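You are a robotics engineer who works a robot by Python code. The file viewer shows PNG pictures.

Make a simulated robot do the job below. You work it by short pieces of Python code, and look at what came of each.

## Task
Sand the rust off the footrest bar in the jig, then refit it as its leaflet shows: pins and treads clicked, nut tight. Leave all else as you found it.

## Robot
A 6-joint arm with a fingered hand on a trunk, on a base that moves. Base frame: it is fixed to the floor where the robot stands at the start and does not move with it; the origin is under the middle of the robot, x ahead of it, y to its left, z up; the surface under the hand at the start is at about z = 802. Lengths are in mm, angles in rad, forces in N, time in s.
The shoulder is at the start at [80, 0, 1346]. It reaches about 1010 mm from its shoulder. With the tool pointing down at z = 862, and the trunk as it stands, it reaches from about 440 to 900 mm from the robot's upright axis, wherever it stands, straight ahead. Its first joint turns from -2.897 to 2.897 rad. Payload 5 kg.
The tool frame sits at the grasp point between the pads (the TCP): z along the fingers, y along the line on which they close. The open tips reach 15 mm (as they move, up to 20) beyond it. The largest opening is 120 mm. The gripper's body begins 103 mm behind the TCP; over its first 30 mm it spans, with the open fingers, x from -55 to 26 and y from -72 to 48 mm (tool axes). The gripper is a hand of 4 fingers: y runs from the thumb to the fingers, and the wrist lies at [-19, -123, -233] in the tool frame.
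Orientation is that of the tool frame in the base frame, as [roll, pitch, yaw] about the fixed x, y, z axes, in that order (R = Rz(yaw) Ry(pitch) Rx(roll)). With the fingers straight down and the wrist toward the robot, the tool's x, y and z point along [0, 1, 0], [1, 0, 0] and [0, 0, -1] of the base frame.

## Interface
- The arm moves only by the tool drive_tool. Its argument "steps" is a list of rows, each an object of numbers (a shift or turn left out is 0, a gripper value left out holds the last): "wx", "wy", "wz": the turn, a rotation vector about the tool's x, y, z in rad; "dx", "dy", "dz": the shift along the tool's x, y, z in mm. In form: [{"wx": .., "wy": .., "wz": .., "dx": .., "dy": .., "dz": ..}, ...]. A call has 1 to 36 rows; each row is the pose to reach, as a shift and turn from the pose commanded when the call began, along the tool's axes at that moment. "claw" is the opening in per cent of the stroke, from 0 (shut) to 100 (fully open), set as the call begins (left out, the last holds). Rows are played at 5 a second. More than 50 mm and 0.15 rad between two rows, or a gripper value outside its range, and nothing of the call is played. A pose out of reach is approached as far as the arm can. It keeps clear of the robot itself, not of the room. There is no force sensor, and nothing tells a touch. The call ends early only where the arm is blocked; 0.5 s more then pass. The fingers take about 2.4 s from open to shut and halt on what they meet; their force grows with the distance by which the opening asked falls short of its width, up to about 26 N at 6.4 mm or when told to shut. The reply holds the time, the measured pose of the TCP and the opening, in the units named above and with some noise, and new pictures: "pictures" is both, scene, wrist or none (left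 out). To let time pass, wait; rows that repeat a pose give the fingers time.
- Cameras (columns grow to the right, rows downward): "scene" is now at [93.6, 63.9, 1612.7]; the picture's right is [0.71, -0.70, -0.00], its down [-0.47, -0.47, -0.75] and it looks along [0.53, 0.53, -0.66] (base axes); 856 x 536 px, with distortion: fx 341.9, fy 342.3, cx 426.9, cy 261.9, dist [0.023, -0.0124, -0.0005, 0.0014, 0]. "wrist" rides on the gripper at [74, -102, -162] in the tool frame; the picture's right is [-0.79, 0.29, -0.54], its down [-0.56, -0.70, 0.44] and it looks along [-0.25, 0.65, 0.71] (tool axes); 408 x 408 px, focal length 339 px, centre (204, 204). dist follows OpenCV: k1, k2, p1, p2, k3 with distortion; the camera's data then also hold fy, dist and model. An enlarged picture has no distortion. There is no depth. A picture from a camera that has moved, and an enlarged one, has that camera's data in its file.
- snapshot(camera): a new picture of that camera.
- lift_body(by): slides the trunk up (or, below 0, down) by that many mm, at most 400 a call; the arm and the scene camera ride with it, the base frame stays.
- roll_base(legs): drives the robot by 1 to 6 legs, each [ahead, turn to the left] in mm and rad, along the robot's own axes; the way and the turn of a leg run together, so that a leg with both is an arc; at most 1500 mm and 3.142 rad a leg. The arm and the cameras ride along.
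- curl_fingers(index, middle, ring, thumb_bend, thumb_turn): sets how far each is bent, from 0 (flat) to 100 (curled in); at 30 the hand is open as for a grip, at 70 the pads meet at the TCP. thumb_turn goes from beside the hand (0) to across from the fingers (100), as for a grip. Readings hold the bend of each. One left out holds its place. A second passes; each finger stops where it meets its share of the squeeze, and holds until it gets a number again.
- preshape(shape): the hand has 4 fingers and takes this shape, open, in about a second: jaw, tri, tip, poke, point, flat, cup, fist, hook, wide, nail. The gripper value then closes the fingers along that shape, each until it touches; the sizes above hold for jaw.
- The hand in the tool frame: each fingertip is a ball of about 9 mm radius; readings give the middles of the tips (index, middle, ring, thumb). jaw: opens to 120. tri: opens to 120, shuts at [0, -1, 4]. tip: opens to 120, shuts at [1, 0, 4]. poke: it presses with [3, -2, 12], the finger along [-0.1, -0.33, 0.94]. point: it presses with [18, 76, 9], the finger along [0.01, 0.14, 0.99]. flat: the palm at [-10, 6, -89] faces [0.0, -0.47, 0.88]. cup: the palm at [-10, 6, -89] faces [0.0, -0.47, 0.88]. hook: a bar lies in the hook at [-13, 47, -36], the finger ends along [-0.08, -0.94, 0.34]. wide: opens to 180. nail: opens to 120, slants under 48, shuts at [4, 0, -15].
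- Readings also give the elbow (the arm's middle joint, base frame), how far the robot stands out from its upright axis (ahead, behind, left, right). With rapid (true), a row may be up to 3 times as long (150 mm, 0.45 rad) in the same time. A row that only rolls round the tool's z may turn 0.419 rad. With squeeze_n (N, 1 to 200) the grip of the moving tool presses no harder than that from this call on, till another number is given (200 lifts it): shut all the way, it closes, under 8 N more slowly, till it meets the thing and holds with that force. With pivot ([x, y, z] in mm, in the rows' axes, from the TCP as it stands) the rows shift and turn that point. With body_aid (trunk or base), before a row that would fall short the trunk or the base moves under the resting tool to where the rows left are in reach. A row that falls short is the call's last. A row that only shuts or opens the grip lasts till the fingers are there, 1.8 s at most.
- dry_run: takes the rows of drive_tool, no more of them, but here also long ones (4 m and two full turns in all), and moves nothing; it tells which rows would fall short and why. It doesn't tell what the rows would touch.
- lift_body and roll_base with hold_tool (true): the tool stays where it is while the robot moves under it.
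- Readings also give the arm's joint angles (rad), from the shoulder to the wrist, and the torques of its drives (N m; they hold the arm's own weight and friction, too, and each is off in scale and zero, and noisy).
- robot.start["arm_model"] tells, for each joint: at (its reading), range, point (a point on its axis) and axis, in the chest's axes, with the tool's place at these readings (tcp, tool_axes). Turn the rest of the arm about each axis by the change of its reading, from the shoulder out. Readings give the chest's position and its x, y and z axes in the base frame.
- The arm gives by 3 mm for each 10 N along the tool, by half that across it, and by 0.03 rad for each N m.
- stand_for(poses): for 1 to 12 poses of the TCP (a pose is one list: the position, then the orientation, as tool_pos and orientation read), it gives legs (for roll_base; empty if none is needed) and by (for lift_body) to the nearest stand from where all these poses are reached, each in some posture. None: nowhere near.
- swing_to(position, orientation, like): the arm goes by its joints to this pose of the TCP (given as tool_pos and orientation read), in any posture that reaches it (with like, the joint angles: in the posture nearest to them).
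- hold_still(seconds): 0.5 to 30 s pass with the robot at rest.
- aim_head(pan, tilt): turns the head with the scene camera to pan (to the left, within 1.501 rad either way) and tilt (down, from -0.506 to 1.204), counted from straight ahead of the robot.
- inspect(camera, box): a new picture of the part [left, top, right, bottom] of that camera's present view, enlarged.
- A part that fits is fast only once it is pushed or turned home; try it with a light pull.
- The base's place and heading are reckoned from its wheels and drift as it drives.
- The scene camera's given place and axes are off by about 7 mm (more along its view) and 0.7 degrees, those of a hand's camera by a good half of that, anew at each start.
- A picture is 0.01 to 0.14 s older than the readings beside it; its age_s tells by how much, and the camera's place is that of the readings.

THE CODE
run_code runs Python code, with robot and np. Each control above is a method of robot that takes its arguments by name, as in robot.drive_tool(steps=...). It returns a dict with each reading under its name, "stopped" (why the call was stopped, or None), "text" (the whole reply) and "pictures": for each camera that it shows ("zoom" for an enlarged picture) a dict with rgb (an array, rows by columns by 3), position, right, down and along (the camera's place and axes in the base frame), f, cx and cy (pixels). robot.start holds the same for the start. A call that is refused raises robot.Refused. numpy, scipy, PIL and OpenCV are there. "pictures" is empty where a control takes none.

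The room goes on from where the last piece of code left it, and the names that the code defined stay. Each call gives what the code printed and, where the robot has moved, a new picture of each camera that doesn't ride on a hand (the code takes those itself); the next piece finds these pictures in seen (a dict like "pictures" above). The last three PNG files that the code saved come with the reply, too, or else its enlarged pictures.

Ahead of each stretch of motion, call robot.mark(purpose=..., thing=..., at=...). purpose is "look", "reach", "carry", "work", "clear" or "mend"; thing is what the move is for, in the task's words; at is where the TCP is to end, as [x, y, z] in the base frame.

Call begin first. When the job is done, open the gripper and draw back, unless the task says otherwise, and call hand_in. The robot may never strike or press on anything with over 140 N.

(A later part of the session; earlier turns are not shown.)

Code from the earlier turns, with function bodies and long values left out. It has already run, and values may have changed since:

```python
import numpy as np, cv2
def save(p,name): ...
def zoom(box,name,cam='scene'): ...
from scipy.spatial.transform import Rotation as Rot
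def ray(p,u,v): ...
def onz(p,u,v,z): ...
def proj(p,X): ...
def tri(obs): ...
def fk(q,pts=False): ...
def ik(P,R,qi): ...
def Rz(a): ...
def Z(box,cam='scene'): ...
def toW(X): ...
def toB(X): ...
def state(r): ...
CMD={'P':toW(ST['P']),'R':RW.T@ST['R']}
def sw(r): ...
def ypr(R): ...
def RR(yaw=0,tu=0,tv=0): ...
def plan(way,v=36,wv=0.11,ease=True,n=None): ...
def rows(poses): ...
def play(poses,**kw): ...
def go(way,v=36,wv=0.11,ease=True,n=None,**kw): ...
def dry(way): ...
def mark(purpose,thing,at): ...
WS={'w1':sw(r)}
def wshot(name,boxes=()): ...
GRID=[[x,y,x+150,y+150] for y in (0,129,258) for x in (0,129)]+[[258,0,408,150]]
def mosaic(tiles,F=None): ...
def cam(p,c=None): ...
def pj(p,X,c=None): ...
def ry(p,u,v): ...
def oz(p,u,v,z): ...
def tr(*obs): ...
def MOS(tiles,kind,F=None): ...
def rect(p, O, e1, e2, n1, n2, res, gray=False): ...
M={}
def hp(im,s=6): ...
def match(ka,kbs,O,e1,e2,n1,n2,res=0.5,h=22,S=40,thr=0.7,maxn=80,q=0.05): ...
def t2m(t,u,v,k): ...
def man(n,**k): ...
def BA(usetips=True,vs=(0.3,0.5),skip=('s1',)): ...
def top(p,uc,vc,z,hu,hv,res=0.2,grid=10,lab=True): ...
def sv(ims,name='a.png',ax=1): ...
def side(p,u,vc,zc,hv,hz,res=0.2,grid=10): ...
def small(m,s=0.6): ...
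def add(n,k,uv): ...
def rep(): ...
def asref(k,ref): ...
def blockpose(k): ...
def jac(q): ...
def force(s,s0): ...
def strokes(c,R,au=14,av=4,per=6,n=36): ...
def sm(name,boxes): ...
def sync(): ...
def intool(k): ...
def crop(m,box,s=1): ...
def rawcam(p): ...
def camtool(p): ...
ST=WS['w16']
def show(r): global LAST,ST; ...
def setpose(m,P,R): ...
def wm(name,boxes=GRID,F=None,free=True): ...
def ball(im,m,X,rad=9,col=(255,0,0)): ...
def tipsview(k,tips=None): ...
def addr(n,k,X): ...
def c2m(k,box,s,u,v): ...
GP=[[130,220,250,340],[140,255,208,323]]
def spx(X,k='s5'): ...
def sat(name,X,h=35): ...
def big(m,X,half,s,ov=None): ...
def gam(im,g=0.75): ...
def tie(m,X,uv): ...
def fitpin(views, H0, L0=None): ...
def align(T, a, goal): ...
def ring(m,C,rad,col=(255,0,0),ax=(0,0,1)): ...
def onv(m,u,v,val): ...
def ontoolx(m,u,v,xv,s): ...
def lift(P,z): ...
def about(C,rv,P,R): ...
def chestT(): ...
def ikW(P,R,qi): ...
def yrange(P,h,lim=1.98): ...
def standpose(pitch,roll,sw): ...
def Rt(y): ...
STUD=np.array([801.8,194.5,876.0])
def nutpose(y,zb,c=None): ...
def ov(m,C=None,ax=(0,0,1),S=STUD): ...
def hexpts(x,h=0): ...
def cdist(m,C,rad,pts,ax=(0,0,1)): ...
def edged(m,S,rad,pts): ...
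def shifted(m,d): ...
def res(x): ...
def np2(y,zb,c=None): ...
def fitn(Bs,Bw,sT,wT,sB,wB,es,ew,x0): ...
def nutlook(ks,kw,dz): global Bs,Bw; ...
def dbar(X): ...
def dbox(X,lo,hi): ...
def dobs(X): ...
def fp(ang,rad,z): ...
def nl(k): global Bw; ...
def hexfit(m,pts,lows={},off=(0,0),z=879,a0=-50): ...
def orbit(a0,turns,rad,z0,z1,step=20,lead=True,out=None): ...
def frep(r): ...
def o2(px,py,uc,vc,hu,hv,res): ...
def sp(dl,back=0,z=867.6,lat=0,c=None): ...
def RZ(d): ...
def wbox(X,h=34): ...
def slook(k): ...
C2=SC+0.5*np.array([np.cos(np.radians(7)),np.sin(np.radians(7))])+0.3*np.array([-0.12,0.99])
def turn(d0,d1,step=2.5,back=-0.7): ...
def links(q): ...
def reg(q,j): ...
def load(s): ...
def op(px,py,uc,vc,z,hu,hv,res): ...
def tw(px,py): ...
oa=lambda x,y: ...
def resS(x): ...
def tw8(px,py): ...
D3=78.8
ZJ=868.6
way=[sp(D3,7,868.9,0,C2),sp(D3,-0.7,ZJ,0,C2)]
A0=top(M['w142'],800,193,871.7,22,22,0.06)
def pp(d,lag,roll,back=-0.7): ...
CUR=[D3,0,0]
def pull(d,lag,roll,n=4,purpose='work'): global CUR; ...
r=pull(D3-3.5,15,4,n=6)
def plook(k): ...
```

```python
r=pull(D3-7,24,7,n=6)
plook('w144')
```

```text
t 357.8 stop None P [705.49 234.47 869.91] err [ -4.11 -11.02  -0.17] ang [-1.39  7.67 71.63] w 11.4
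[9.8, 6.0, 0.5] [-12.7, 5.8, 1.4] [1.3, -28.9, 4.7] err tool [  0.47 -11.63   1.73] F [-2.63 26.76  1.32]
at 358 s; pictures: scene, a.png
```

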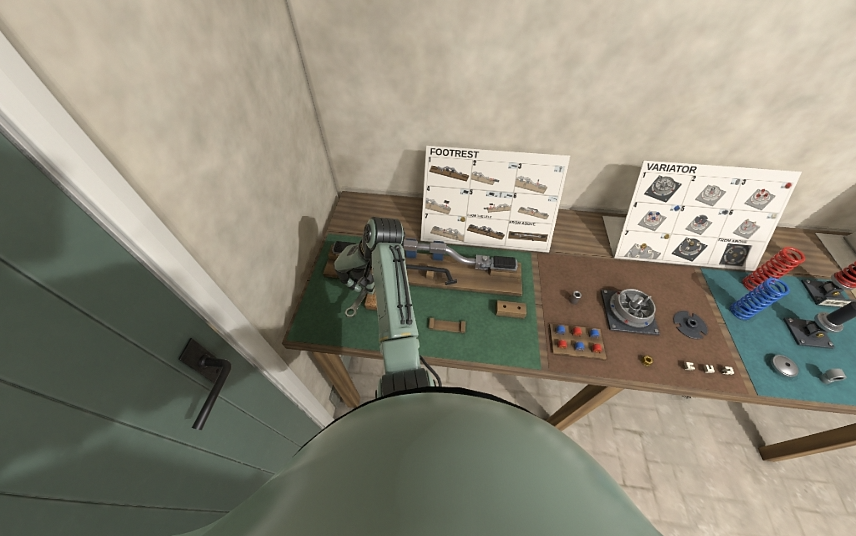

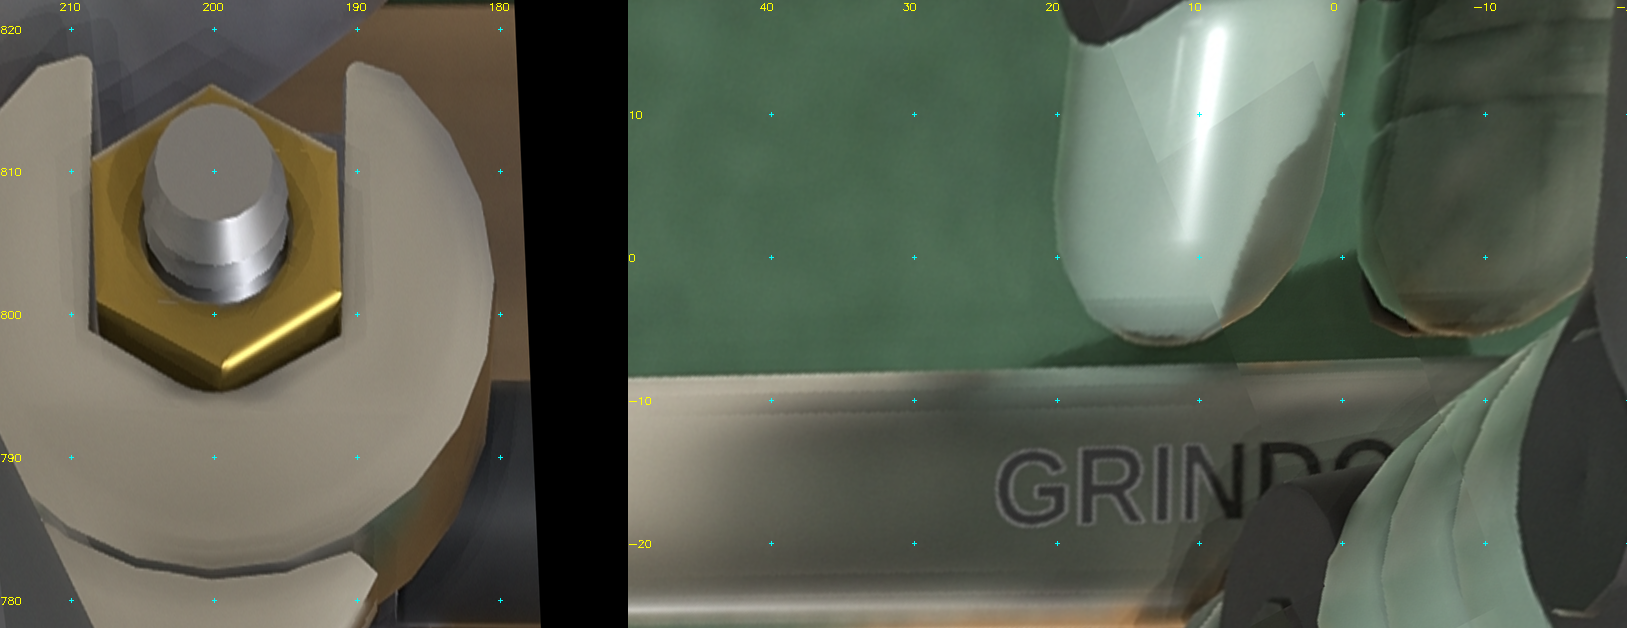

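```python
r=pull(D3-10,30,6,n=6)
plook('w145')
```

```text
t 359.5 stop None P [710.27 243.98 868.76] err [ -4.35 -11.79  -1.27] ang [-1.22  6.72 68.57] w 12.3
[8.7, 3.1, -0.1] [-12.0, 3.0, -0.9] [2.2, -29.1, 5.5] err tool [ -0.2  -12.33   2.74] F [-3.5  27.84  1.18]
at 359 s; pictures: scene, a.png
```

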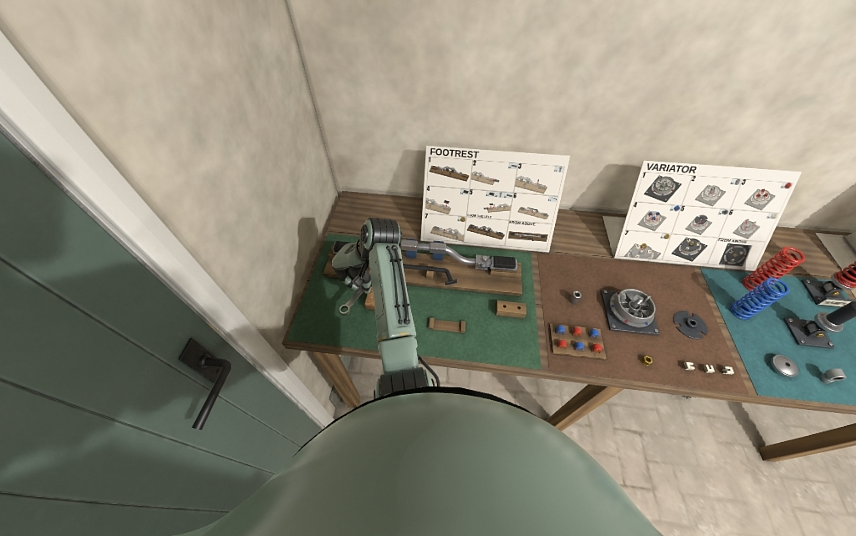

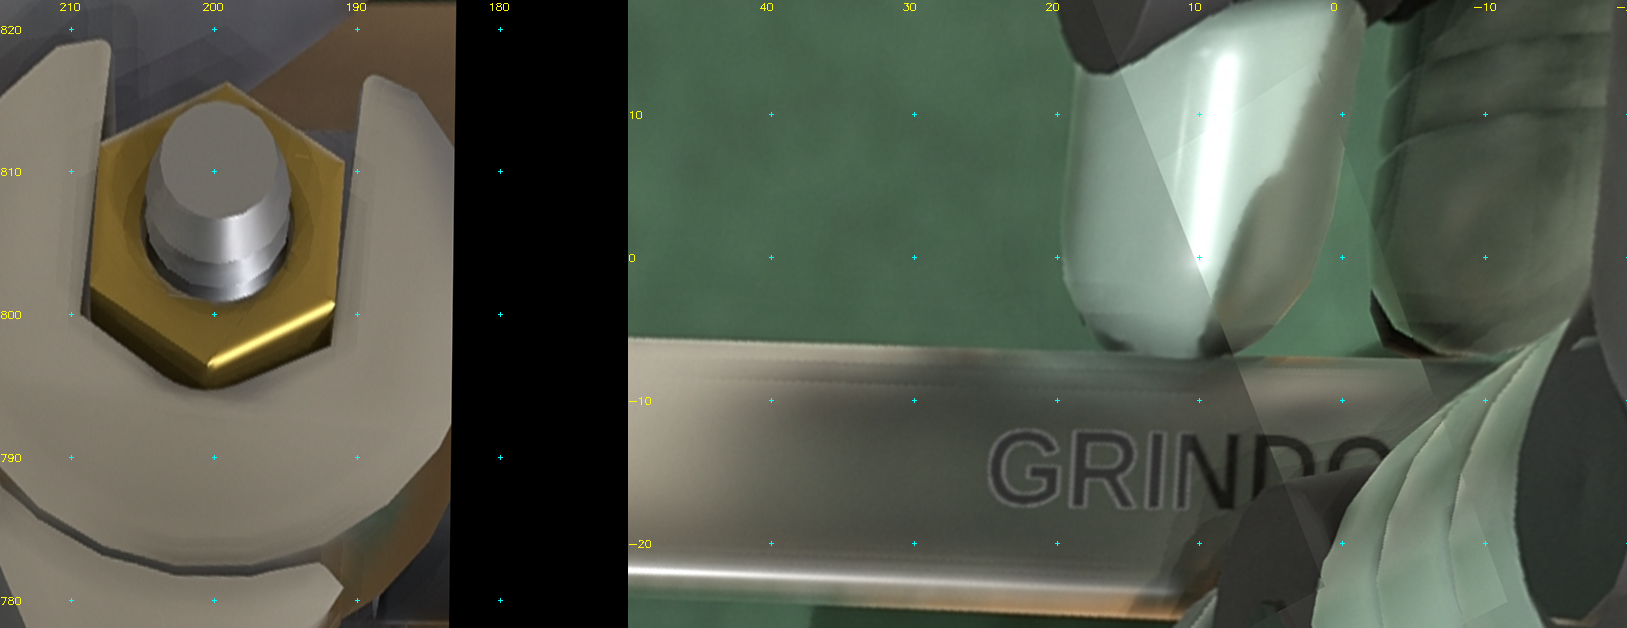

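```python
r=pull(D3-23,29,7,n=8)
plook('w146')
```

```text
t 361.6 stop None P [721.77 259.1  868.59] err [ -8.62 -13.81  -1.3 ] ang [-1.47  7.99 55.4 ] w 11.8
[8.7, 3.1, -0.1] [-12.0, 3.0, -0.9] [0.1, -38.2, 6.1] err tool [ -0.65 -15.93   3.57] F [-1.19 38.02 -0.17]
at 362 s; pictures: scene, a.png
```

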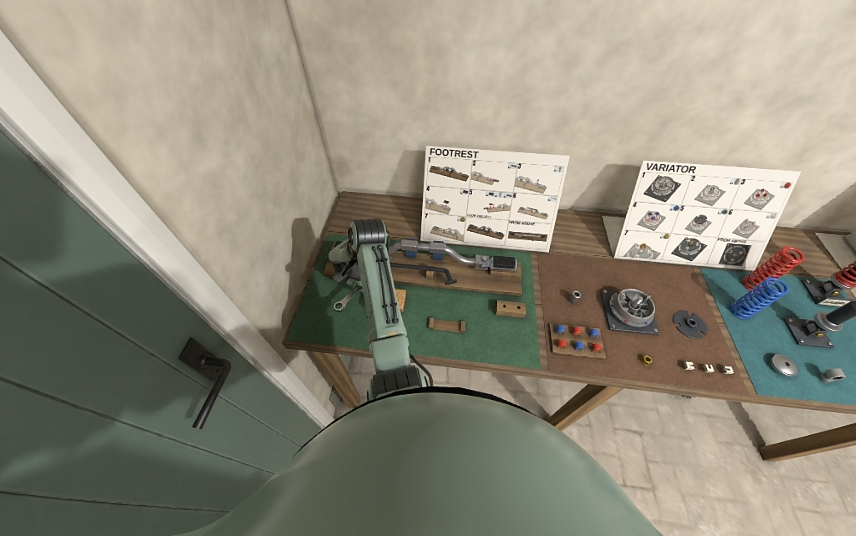

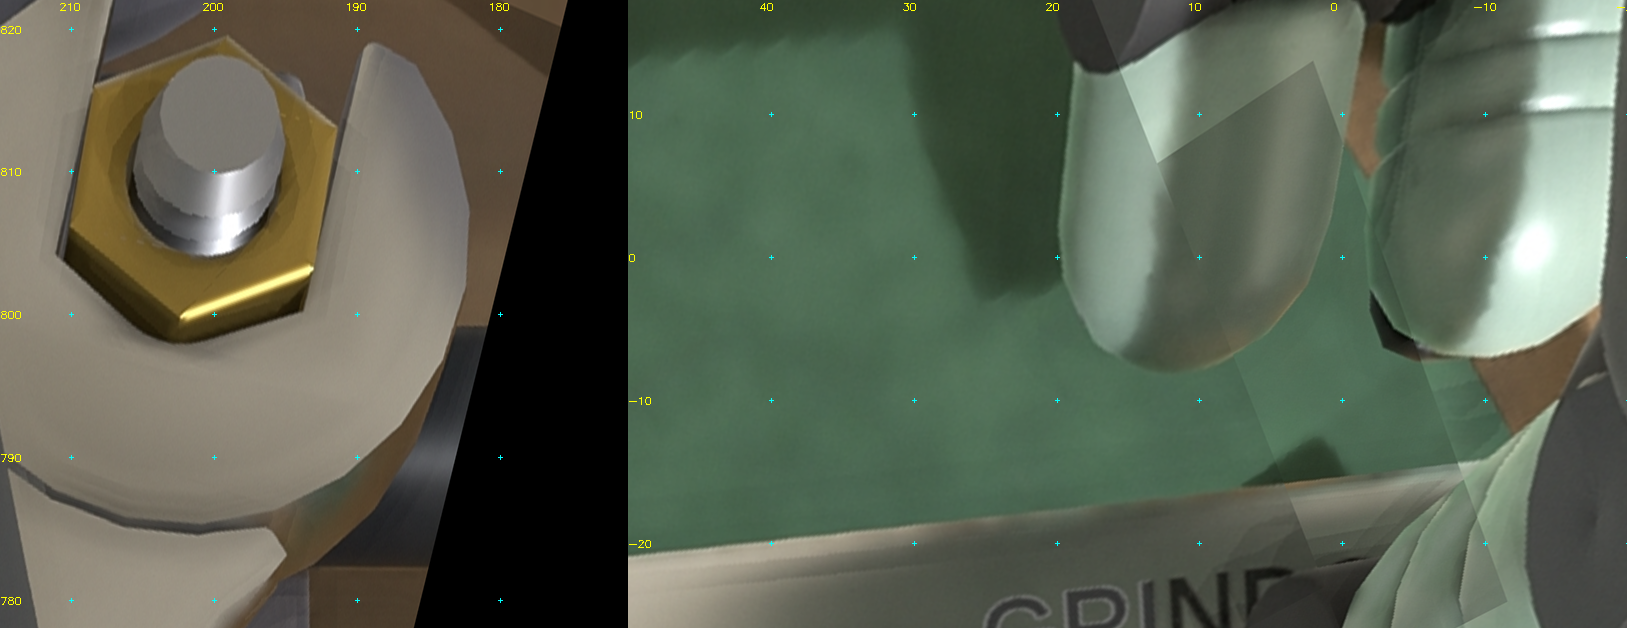

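```python
wm('w147',GRID+GP+[wbox(STUD-[3,0,8])],free=False);s=WS['w147']
for t in (0,1,3): print(t,s['P']+s['R']@np.array(LAST['fingertips'][t]))
sm('s86',[[290,255,432,344]])
sv([top(M['w147'],690,245,870,90,50,0.18),gam(top(M['s86'],690,245,870,90,50,0.18),0.7)],'a.png')
sv([top(intool('w147'),-24,30,-2,25,75,0.095)],'b.png')
print(cam(M['w147'])[0],cam(M['s86'])[0],LAST['robot x, y, heading'],LAST['chest position'])
```

```text
0 [716.35 266.55 868.04]
1 [733.41 254.88 869.37]
3 [699.86 227.23 867.86]
[ 613.77  239.13 1039.82] [ 203.78   -5.93 1672.82] [104.2, 7.4, 0.178] [101.6, 4.3, 1419.7]
at 362 s; pictures: a.png, b.png
```

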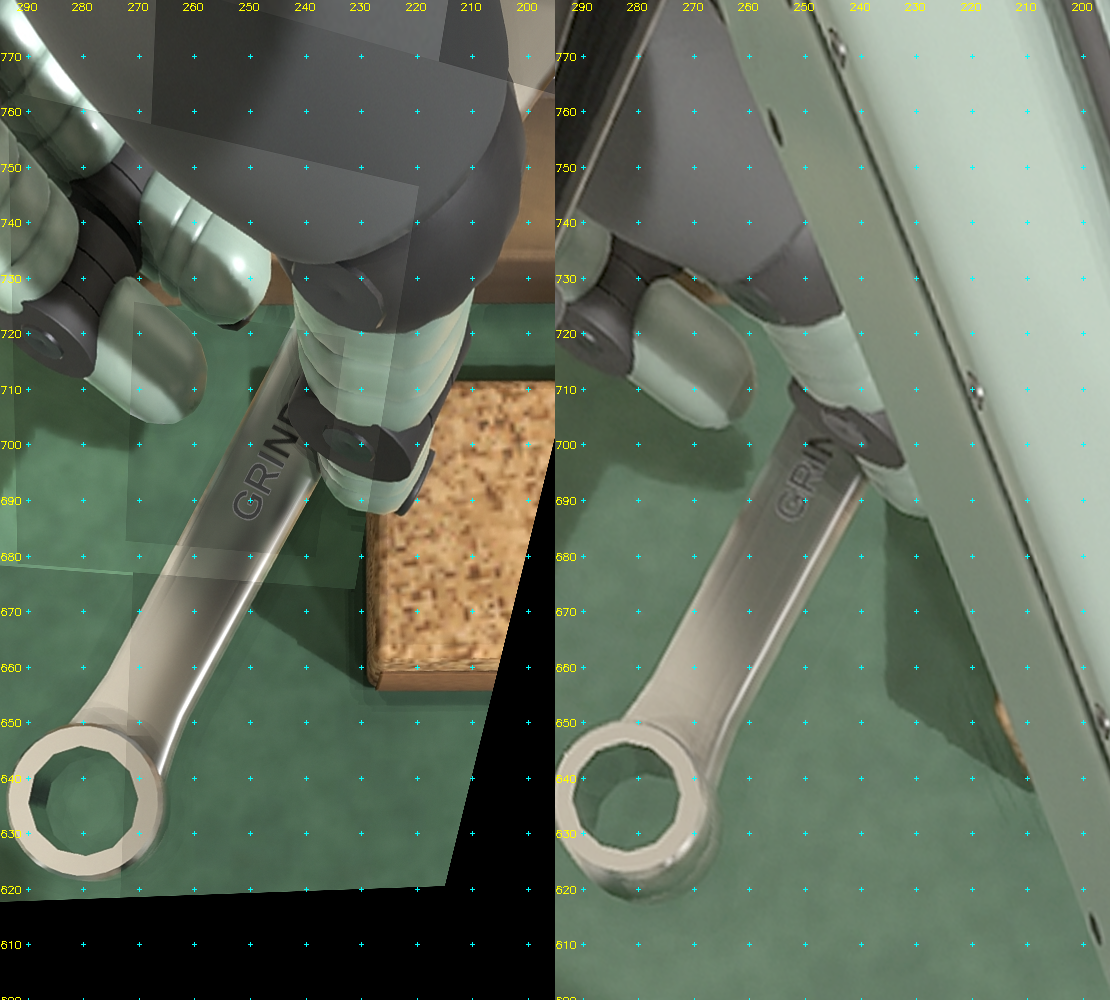

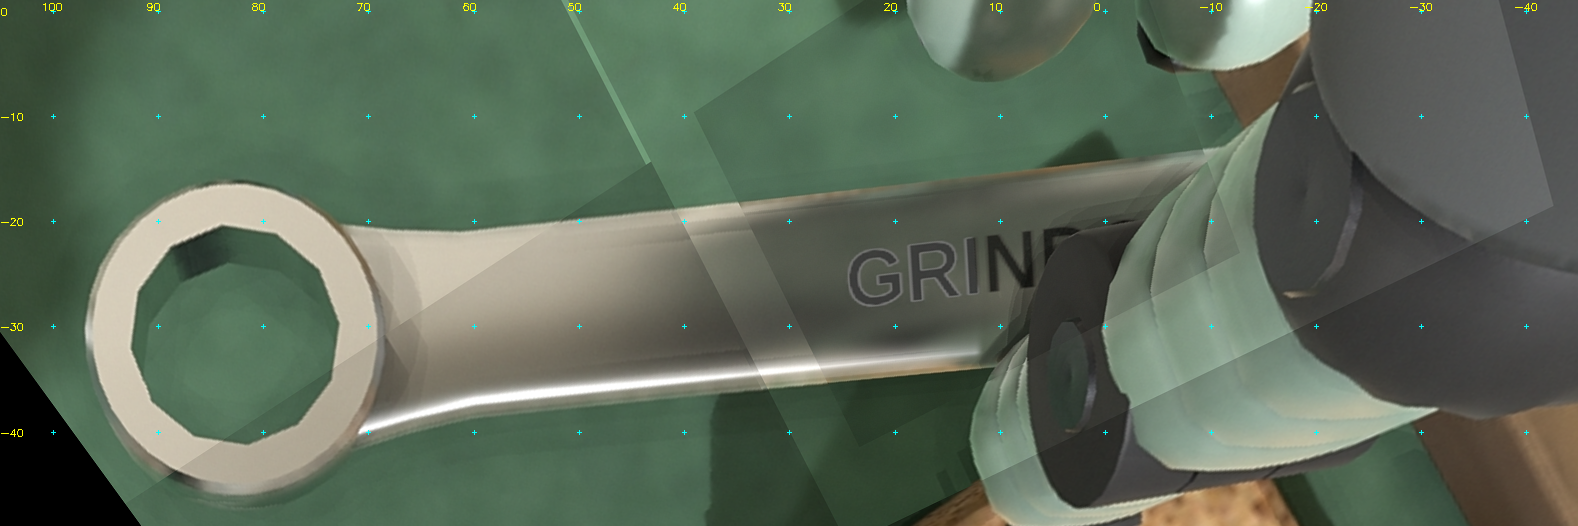

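```python
LG=[0,15,25,38.5];TY=[-15.9,-20.5,-29,-38.2];TZ=[3.7,3.6,5.2,6.1];FY=[14.7,10.1,3.6,3.0];FZ=[4.15,2.5,-0.2,-0.5];EZ=[0,-0.6,-0.8,-1.0]
def up(d,lag,tips=None,back=-0.7,zt=867.4):
    P,R=sp(d,back,ZJ,0,C2);P=P+R[:,1]*lag
    ty,tz,fy,fz=[np.interp(lag,LG,a) for a in (TY,TZ,FY,FZ)] if tips is None else tips
    roll=np.arctan2(tz-fz+0.3,fy-ty);R2=Rot.from_rotvec(R[:,0]*roll).as_matrix()@R
    t=np.array([0,ty,tz]);P2=P+R@t-R2@t;P2[2]=zt-(R2@t)[2]-np.interp(lag,LG,EZ)
    return P2,R2
def urep(r):
    print([r['fingertips'][t] for t in (0,1,3)],'z',[round((0.5*ST['P']+0.5*(CMD['P']-[0,0,.6])+ST['R']@np.array(r['fingertips'][t]))[2],1) for t in (0,1,3)],'err',ST['R'].T@(ST['P']-CMD['P']),'F',load(ST)[1])
print(up(55.8,29,(-38.2,6.1,3,-.5))[0],CMD['P'])
mark('carry','spanner',up(61.2,21)[0])
r=play([up(58,33,(-36.5,5.9,3,-.5)),up(60,31,(-33.5,5.7,3,-.5)),up(61,27),up(61.2,23.5),up(61.2,21)]);urep(r)
plook('w148')
```

```text
[730.6  272.95 867.97] [730.4  272.91 869.89]
t 363.1 stop None P [714.83 250.02 867.71] err [-4.59 -8.84 -1.75] ang [-1.66  7.82 60.78] w 10.6
[[10.1, 4.5, 1.3], [-12.0, 5.7, 0.5], [1.3, -27.1, 4.6]] z [np.float64(866.1), np.float64(867.4), np.float64(867.4)] err [-0.22 -9.63  3.1 ] F [-1.2  21.26 -0.47]
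at 363 s; pictures: scene, a.png
```

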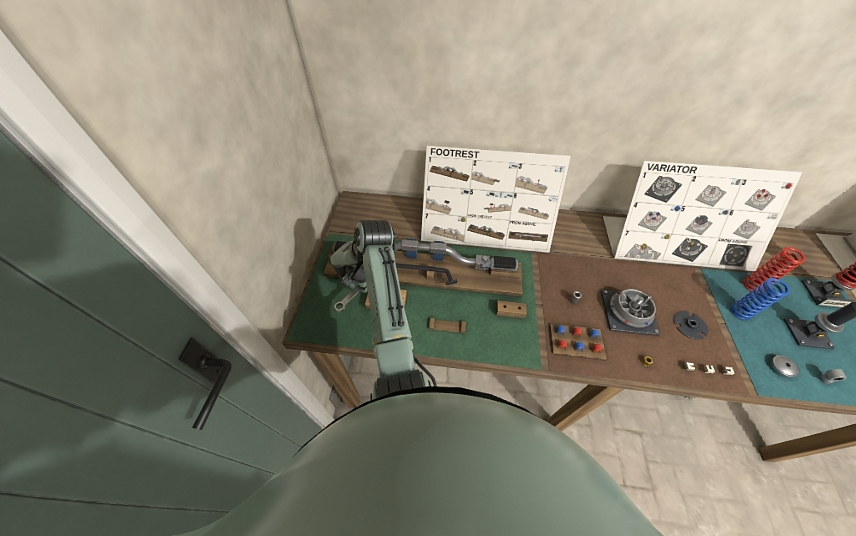

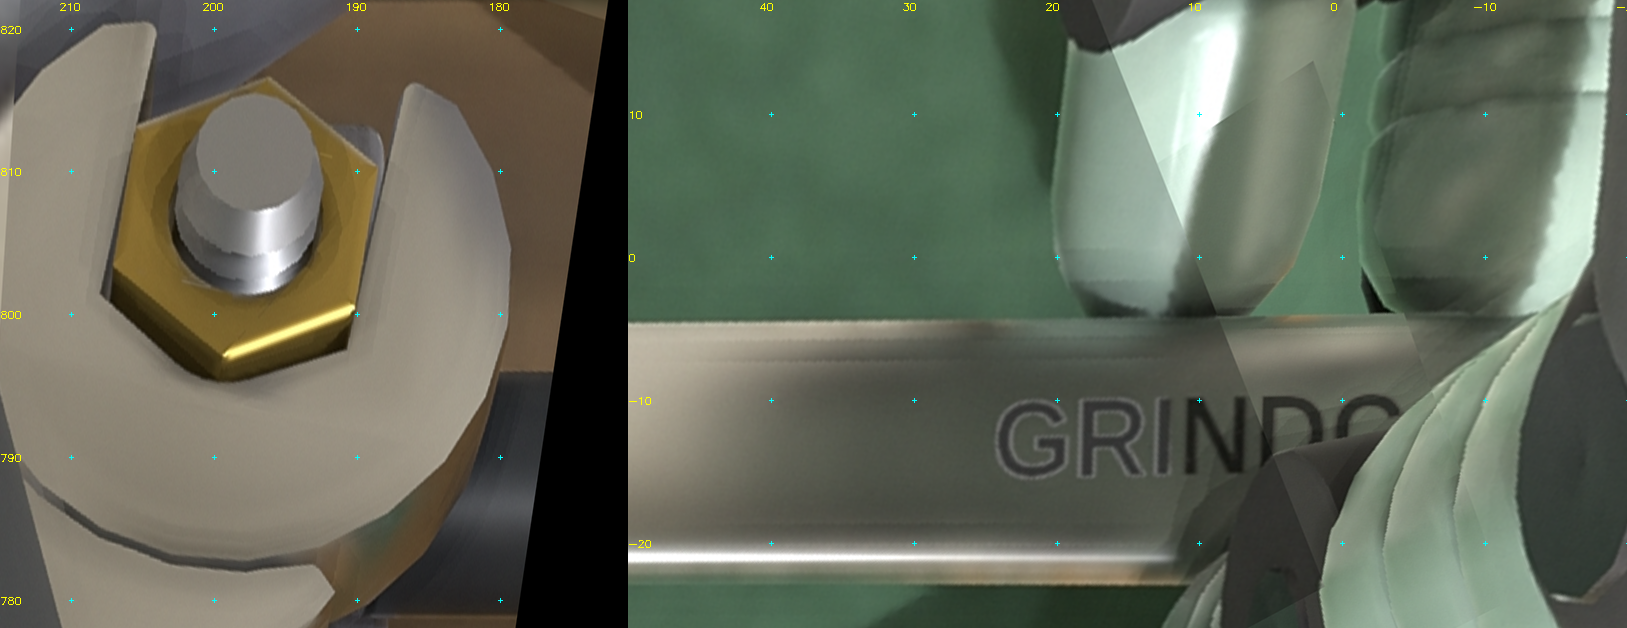

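```python
LG=[0,10,21];TY=[-16.3,-21.3,-27.1];TZ=[3.7,3.8,4.6];FY=[14.3,9.6,5.1];FZ=[4.1,2.4,0.9];EZ=[0,-0.5,-1.0]
r=play([up(61.2,17),up(61.2,12),up(61.3,7),up(61.5,3),up(62.5,0.5),up(63.8,0)]);urep(r)
plook('w149')
```

```text
t 364.8 stop None P [705.89 234.29 871.44] err [-1.12 -1.63  0.29] ang [-1.54 -0.25 63.83] w 12.1
[[11.0, 10.1, 3.2], [-11.3, 11.9, 3.1], [0.3, -20.2, 4.2]] z [np.float64(867.5), np.float64(868.3), np.float64(866.7)] err [ 0.27 -1.96 -0.3 ] F [ 0.33 -1.08 -1.41]
at 365 s; pictures: scene, a.png
```

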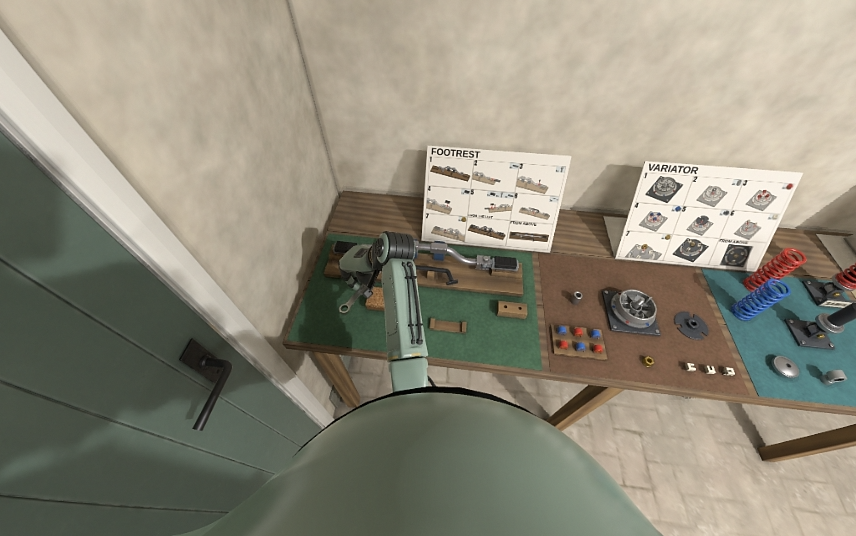

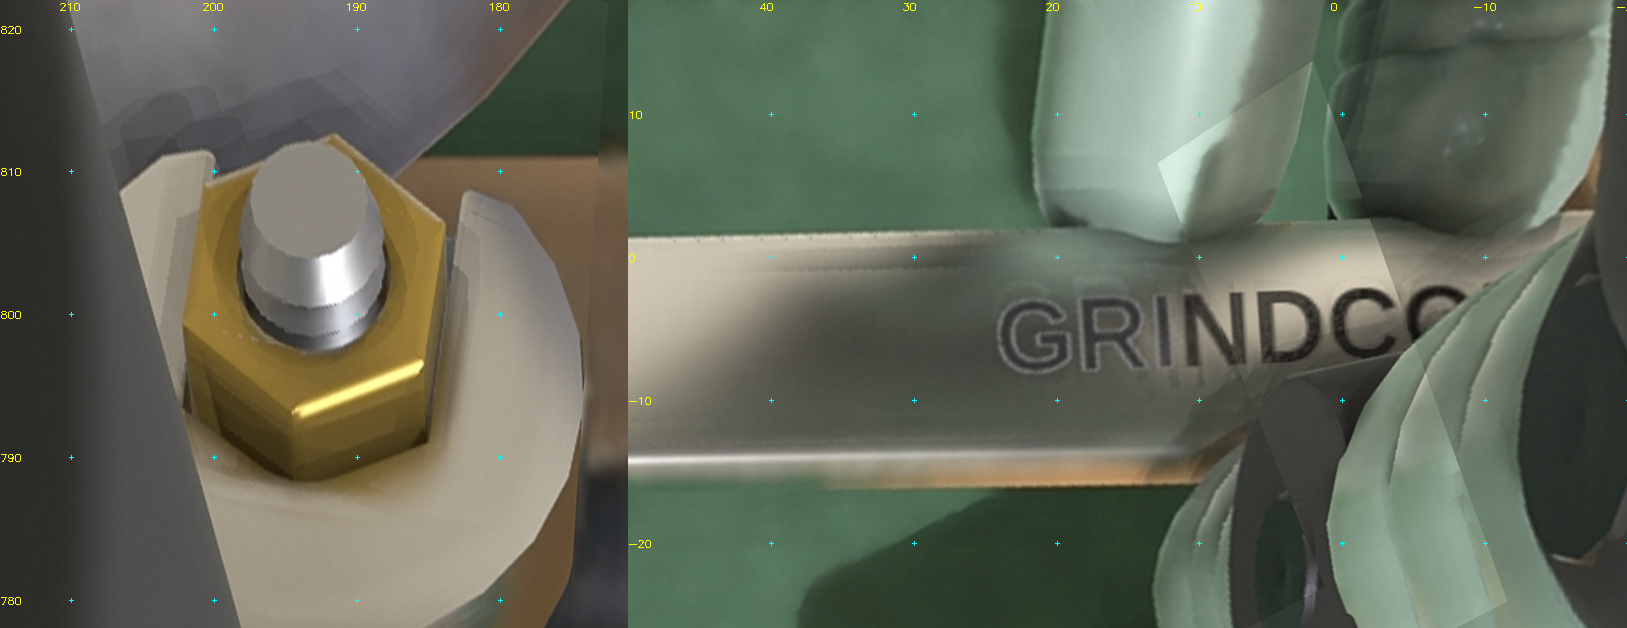

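```python
P0,R0=CMD['P'].copy(),CMD['R'];a=np.radians(-10);dj=np.array([np.cos(a),np.sin(a),0])
RB=Rot.from_euler('x',-4.0,degrees=True).as_matrix()@RR(0,0,1.0)
HB=np.array([652,-1,838.])
ps=[(P0-dj*b+[0,0,z],R0) for b,z in ((2.5,1),(8,2),(15,3),(23,5))]
keep=dict(CMD);CMD['P'],CMD['R']=ps[-1]
way=[(P0-dj*42+[0,-14,15],RZ(-4)@R0),(np.array([645,125,888.]),RZ(36)@RB),(np.array([650,20,868.]),RZ(5)@RB),(HB,RB)]
pl=plan(way,v=24,wv=0.085);CMD.update(keep);ps+=pl
print(len(ps),dry(ps)[:25])
mark('carry','spanner',HB)
r=play(ps);FREE=dict(ST);print(r['fingertips'])
wm('w150',GRID+GP+[wbox([648,-104,832])]);sm('s87',[[395,290,537,379]])
sv([top(intool('w150'),-4,-12,0,28,115,0.15),top(M['w150'],648,-10,813.2,32,115,0.15),gam(top(M['s87'],648,-10,838,32,115,0.15),0.8)],'a.png',ax=0)
```

```text
23 every row is in reach
fin
t 369.9 stop None P [649.77  -1.72 837.67] err [-2.23 -0.72 -0.33] ang [-4.35  1.3   0.03] w 12.5
[[9.9, 8.9, 2.4], [-11.9, 8.9, 1.4], [-33.2, -5.2, -78.1], [0.6, -22.3, 3.7]]
at 370 s; pictures: scene, a.png
```

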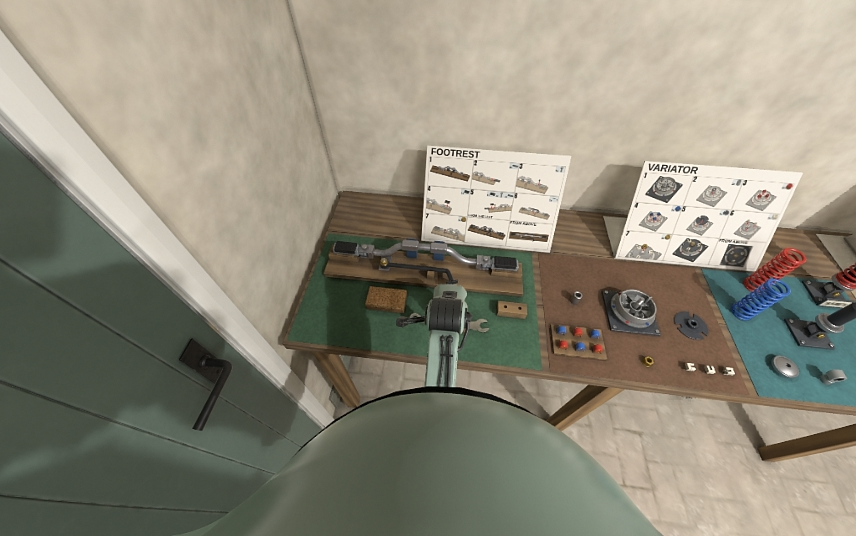

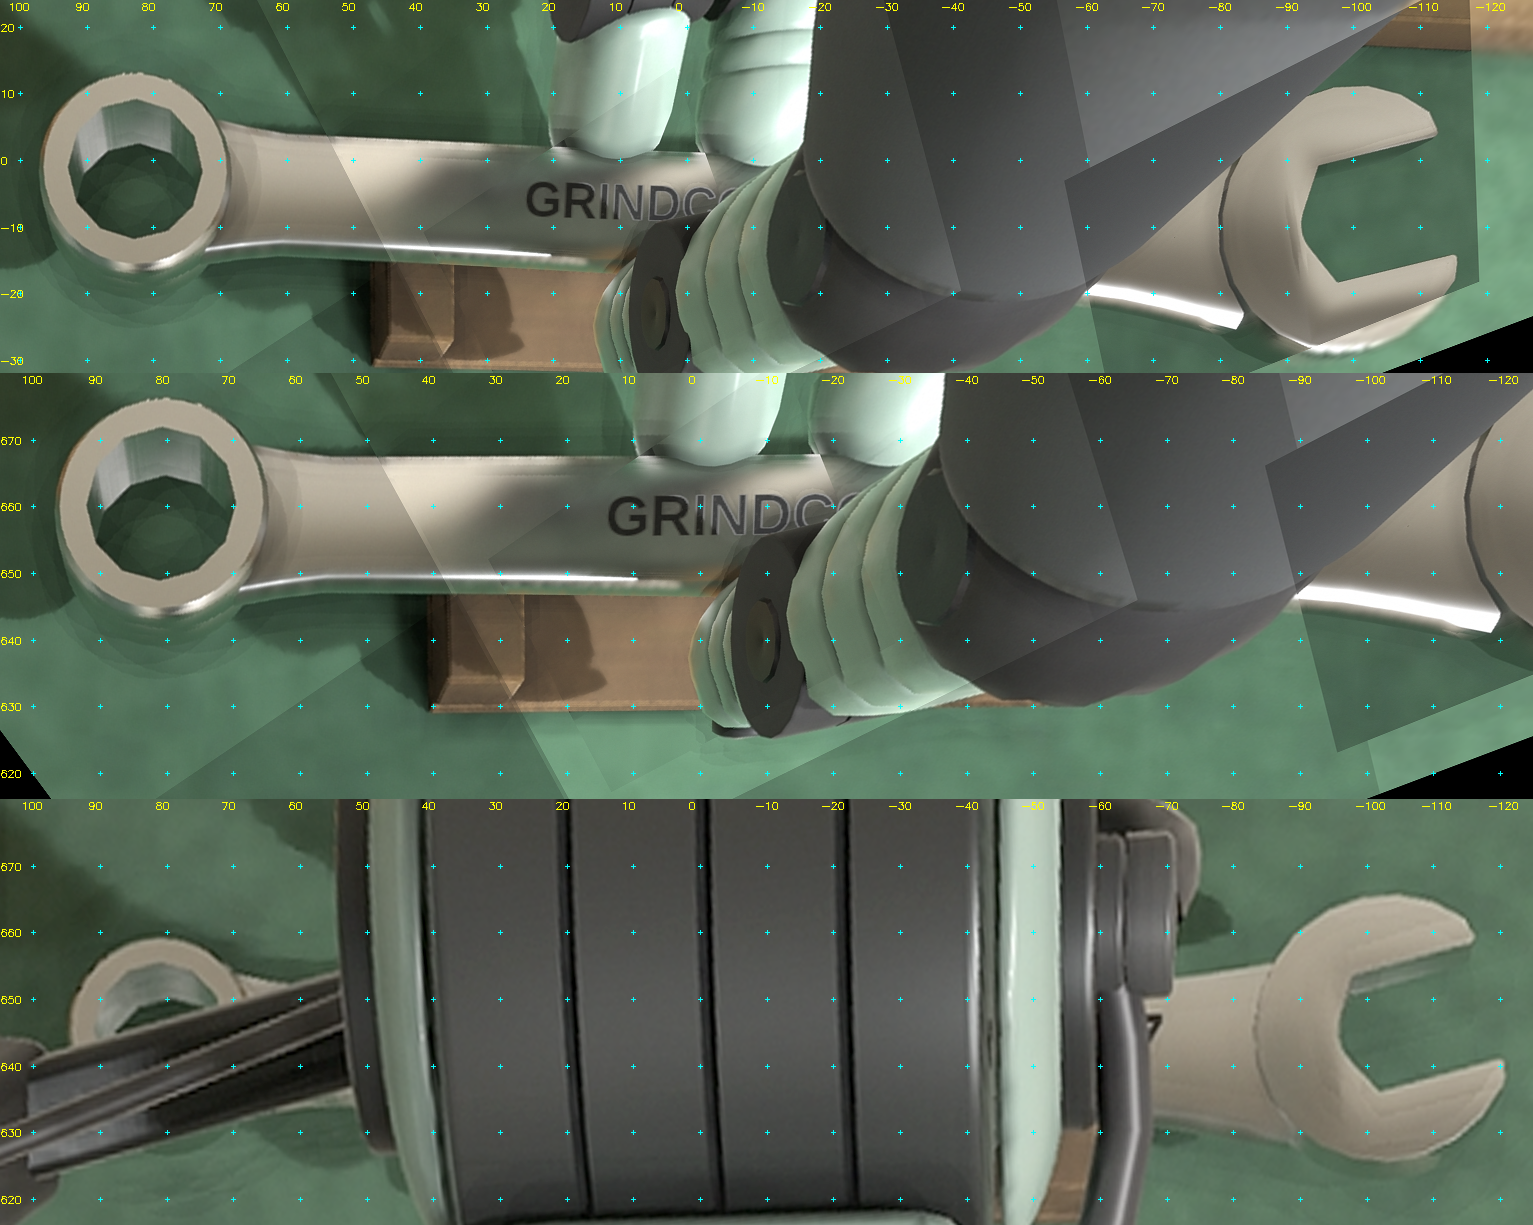

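```python
RB=Rot.from_euler('x',-1.9,degrees=True).as_matrix()@RR(0,0,2.5)
PB=np.array([654.8,0.2,819.6])
mark('carry','spanner',PB)
r=go([(PB+[0,0,7],RB),(PB,RB)],v=5,wv=0.04);print(r['fingertips'],load(ST)[1],force(ST,FREE))
wm('w151',GRID+GP);sv([top(M['w151'],648,-10,820,32,115,0.15),top(M['w116'],648,-10,820,32,115,0.15)],'a.png',ax=0)
```

```text
t 371.5 stop None P [653.68  -0.72 819.79] err [-1.12 -0.92  0.19] ang [-2.08  2.59 -0.02] w 11.9
[[9.9, 8.7, 2.6], [-11.0, 9.1, 1.1], [-33.2, -5.2, -78.1], [1.2, -22.0, 5.2]] [-0.49 -0.27 -1.44] [ 0.52  0.18 -0.63]
at 372 s; pictures: scene, a.png
```

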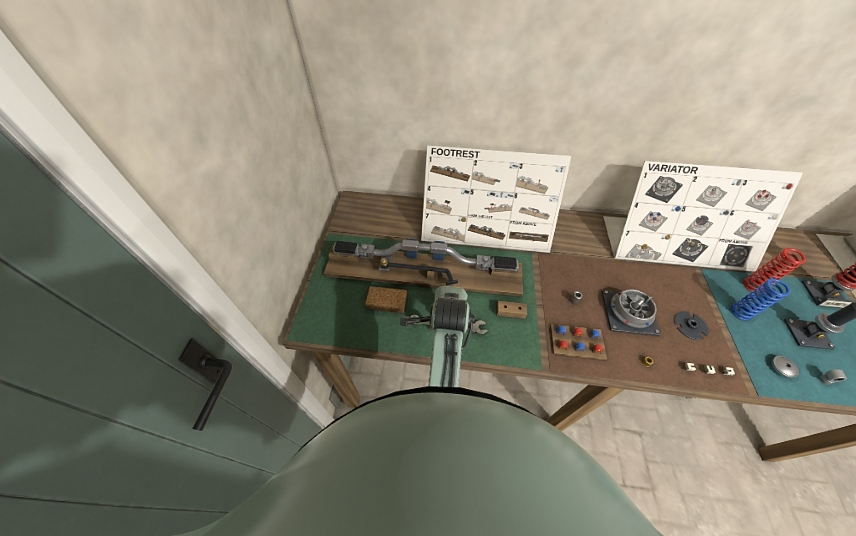

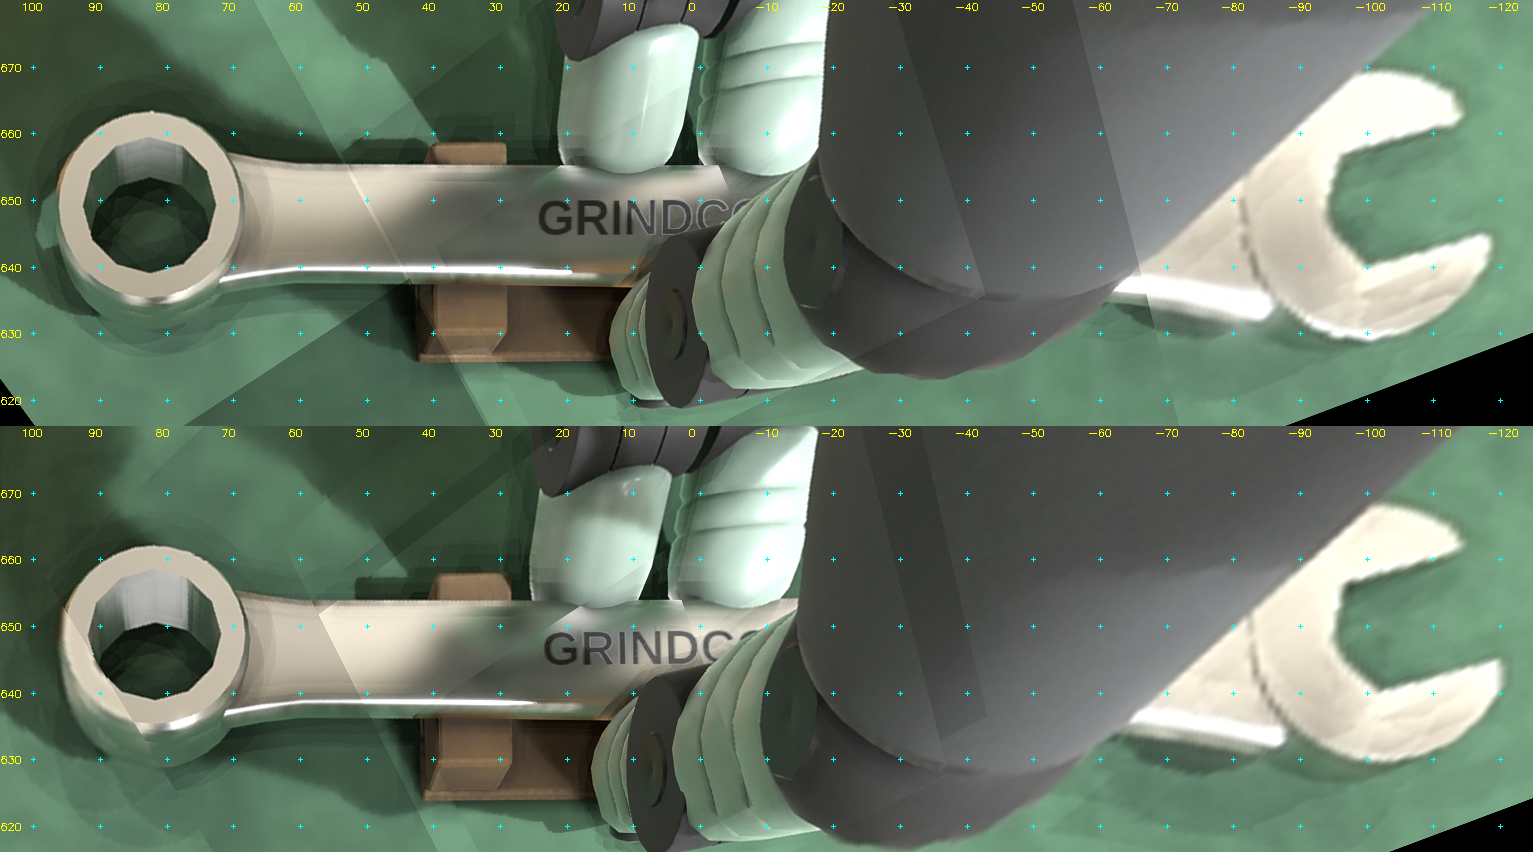

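```python
E=np.array([560,-150,1000.]);RE=RR(-12,0,0)
way=[(PB+[-4,0,40],RB),(np.array([620,-50,940.]),RR(-4,0,0)),(E,RE)]
print(dry(way)[:25])
mark('clear','spanner',E)
r=play([(PB,RB),(PB+[-1,0,0.3],RB),(PB+[-2,0,1],RB)]+plan(way,v=30),claw=100)
sm('s88',[[325,225,467,314],[420,225,562,314],[360,270,502,359]])
sv(gam(top(M['s88'],760,70,835,150,340,0.43),0.8),'a.png')
ims=[]
for nm,X in (('s89',[835,265,865]),('s90',[835,-105,865])):
    sat(nm,np.array(X,float));ims.append(gam(big(M[nm],X,230,1.7)['rgb'],0.75))
sv(ims,'b.png')
sat('s91',STUD);sv([gam(big(M['s91'],STUD,55,7)['rgb'],0.7),gam(big(M['s77'],STUD,55,7)['rgb'],0.7)],'c.png')
```

```text
every row is in reach
fin
t 377.5 stop None P [ 559.46 -149.55 1001.79] err [-0.54  0.45  1.79] ang [ -0.14   0.04 -12.15] w 113.9
at 378 s; pictures: scene, a.png, b.png, c.png
```

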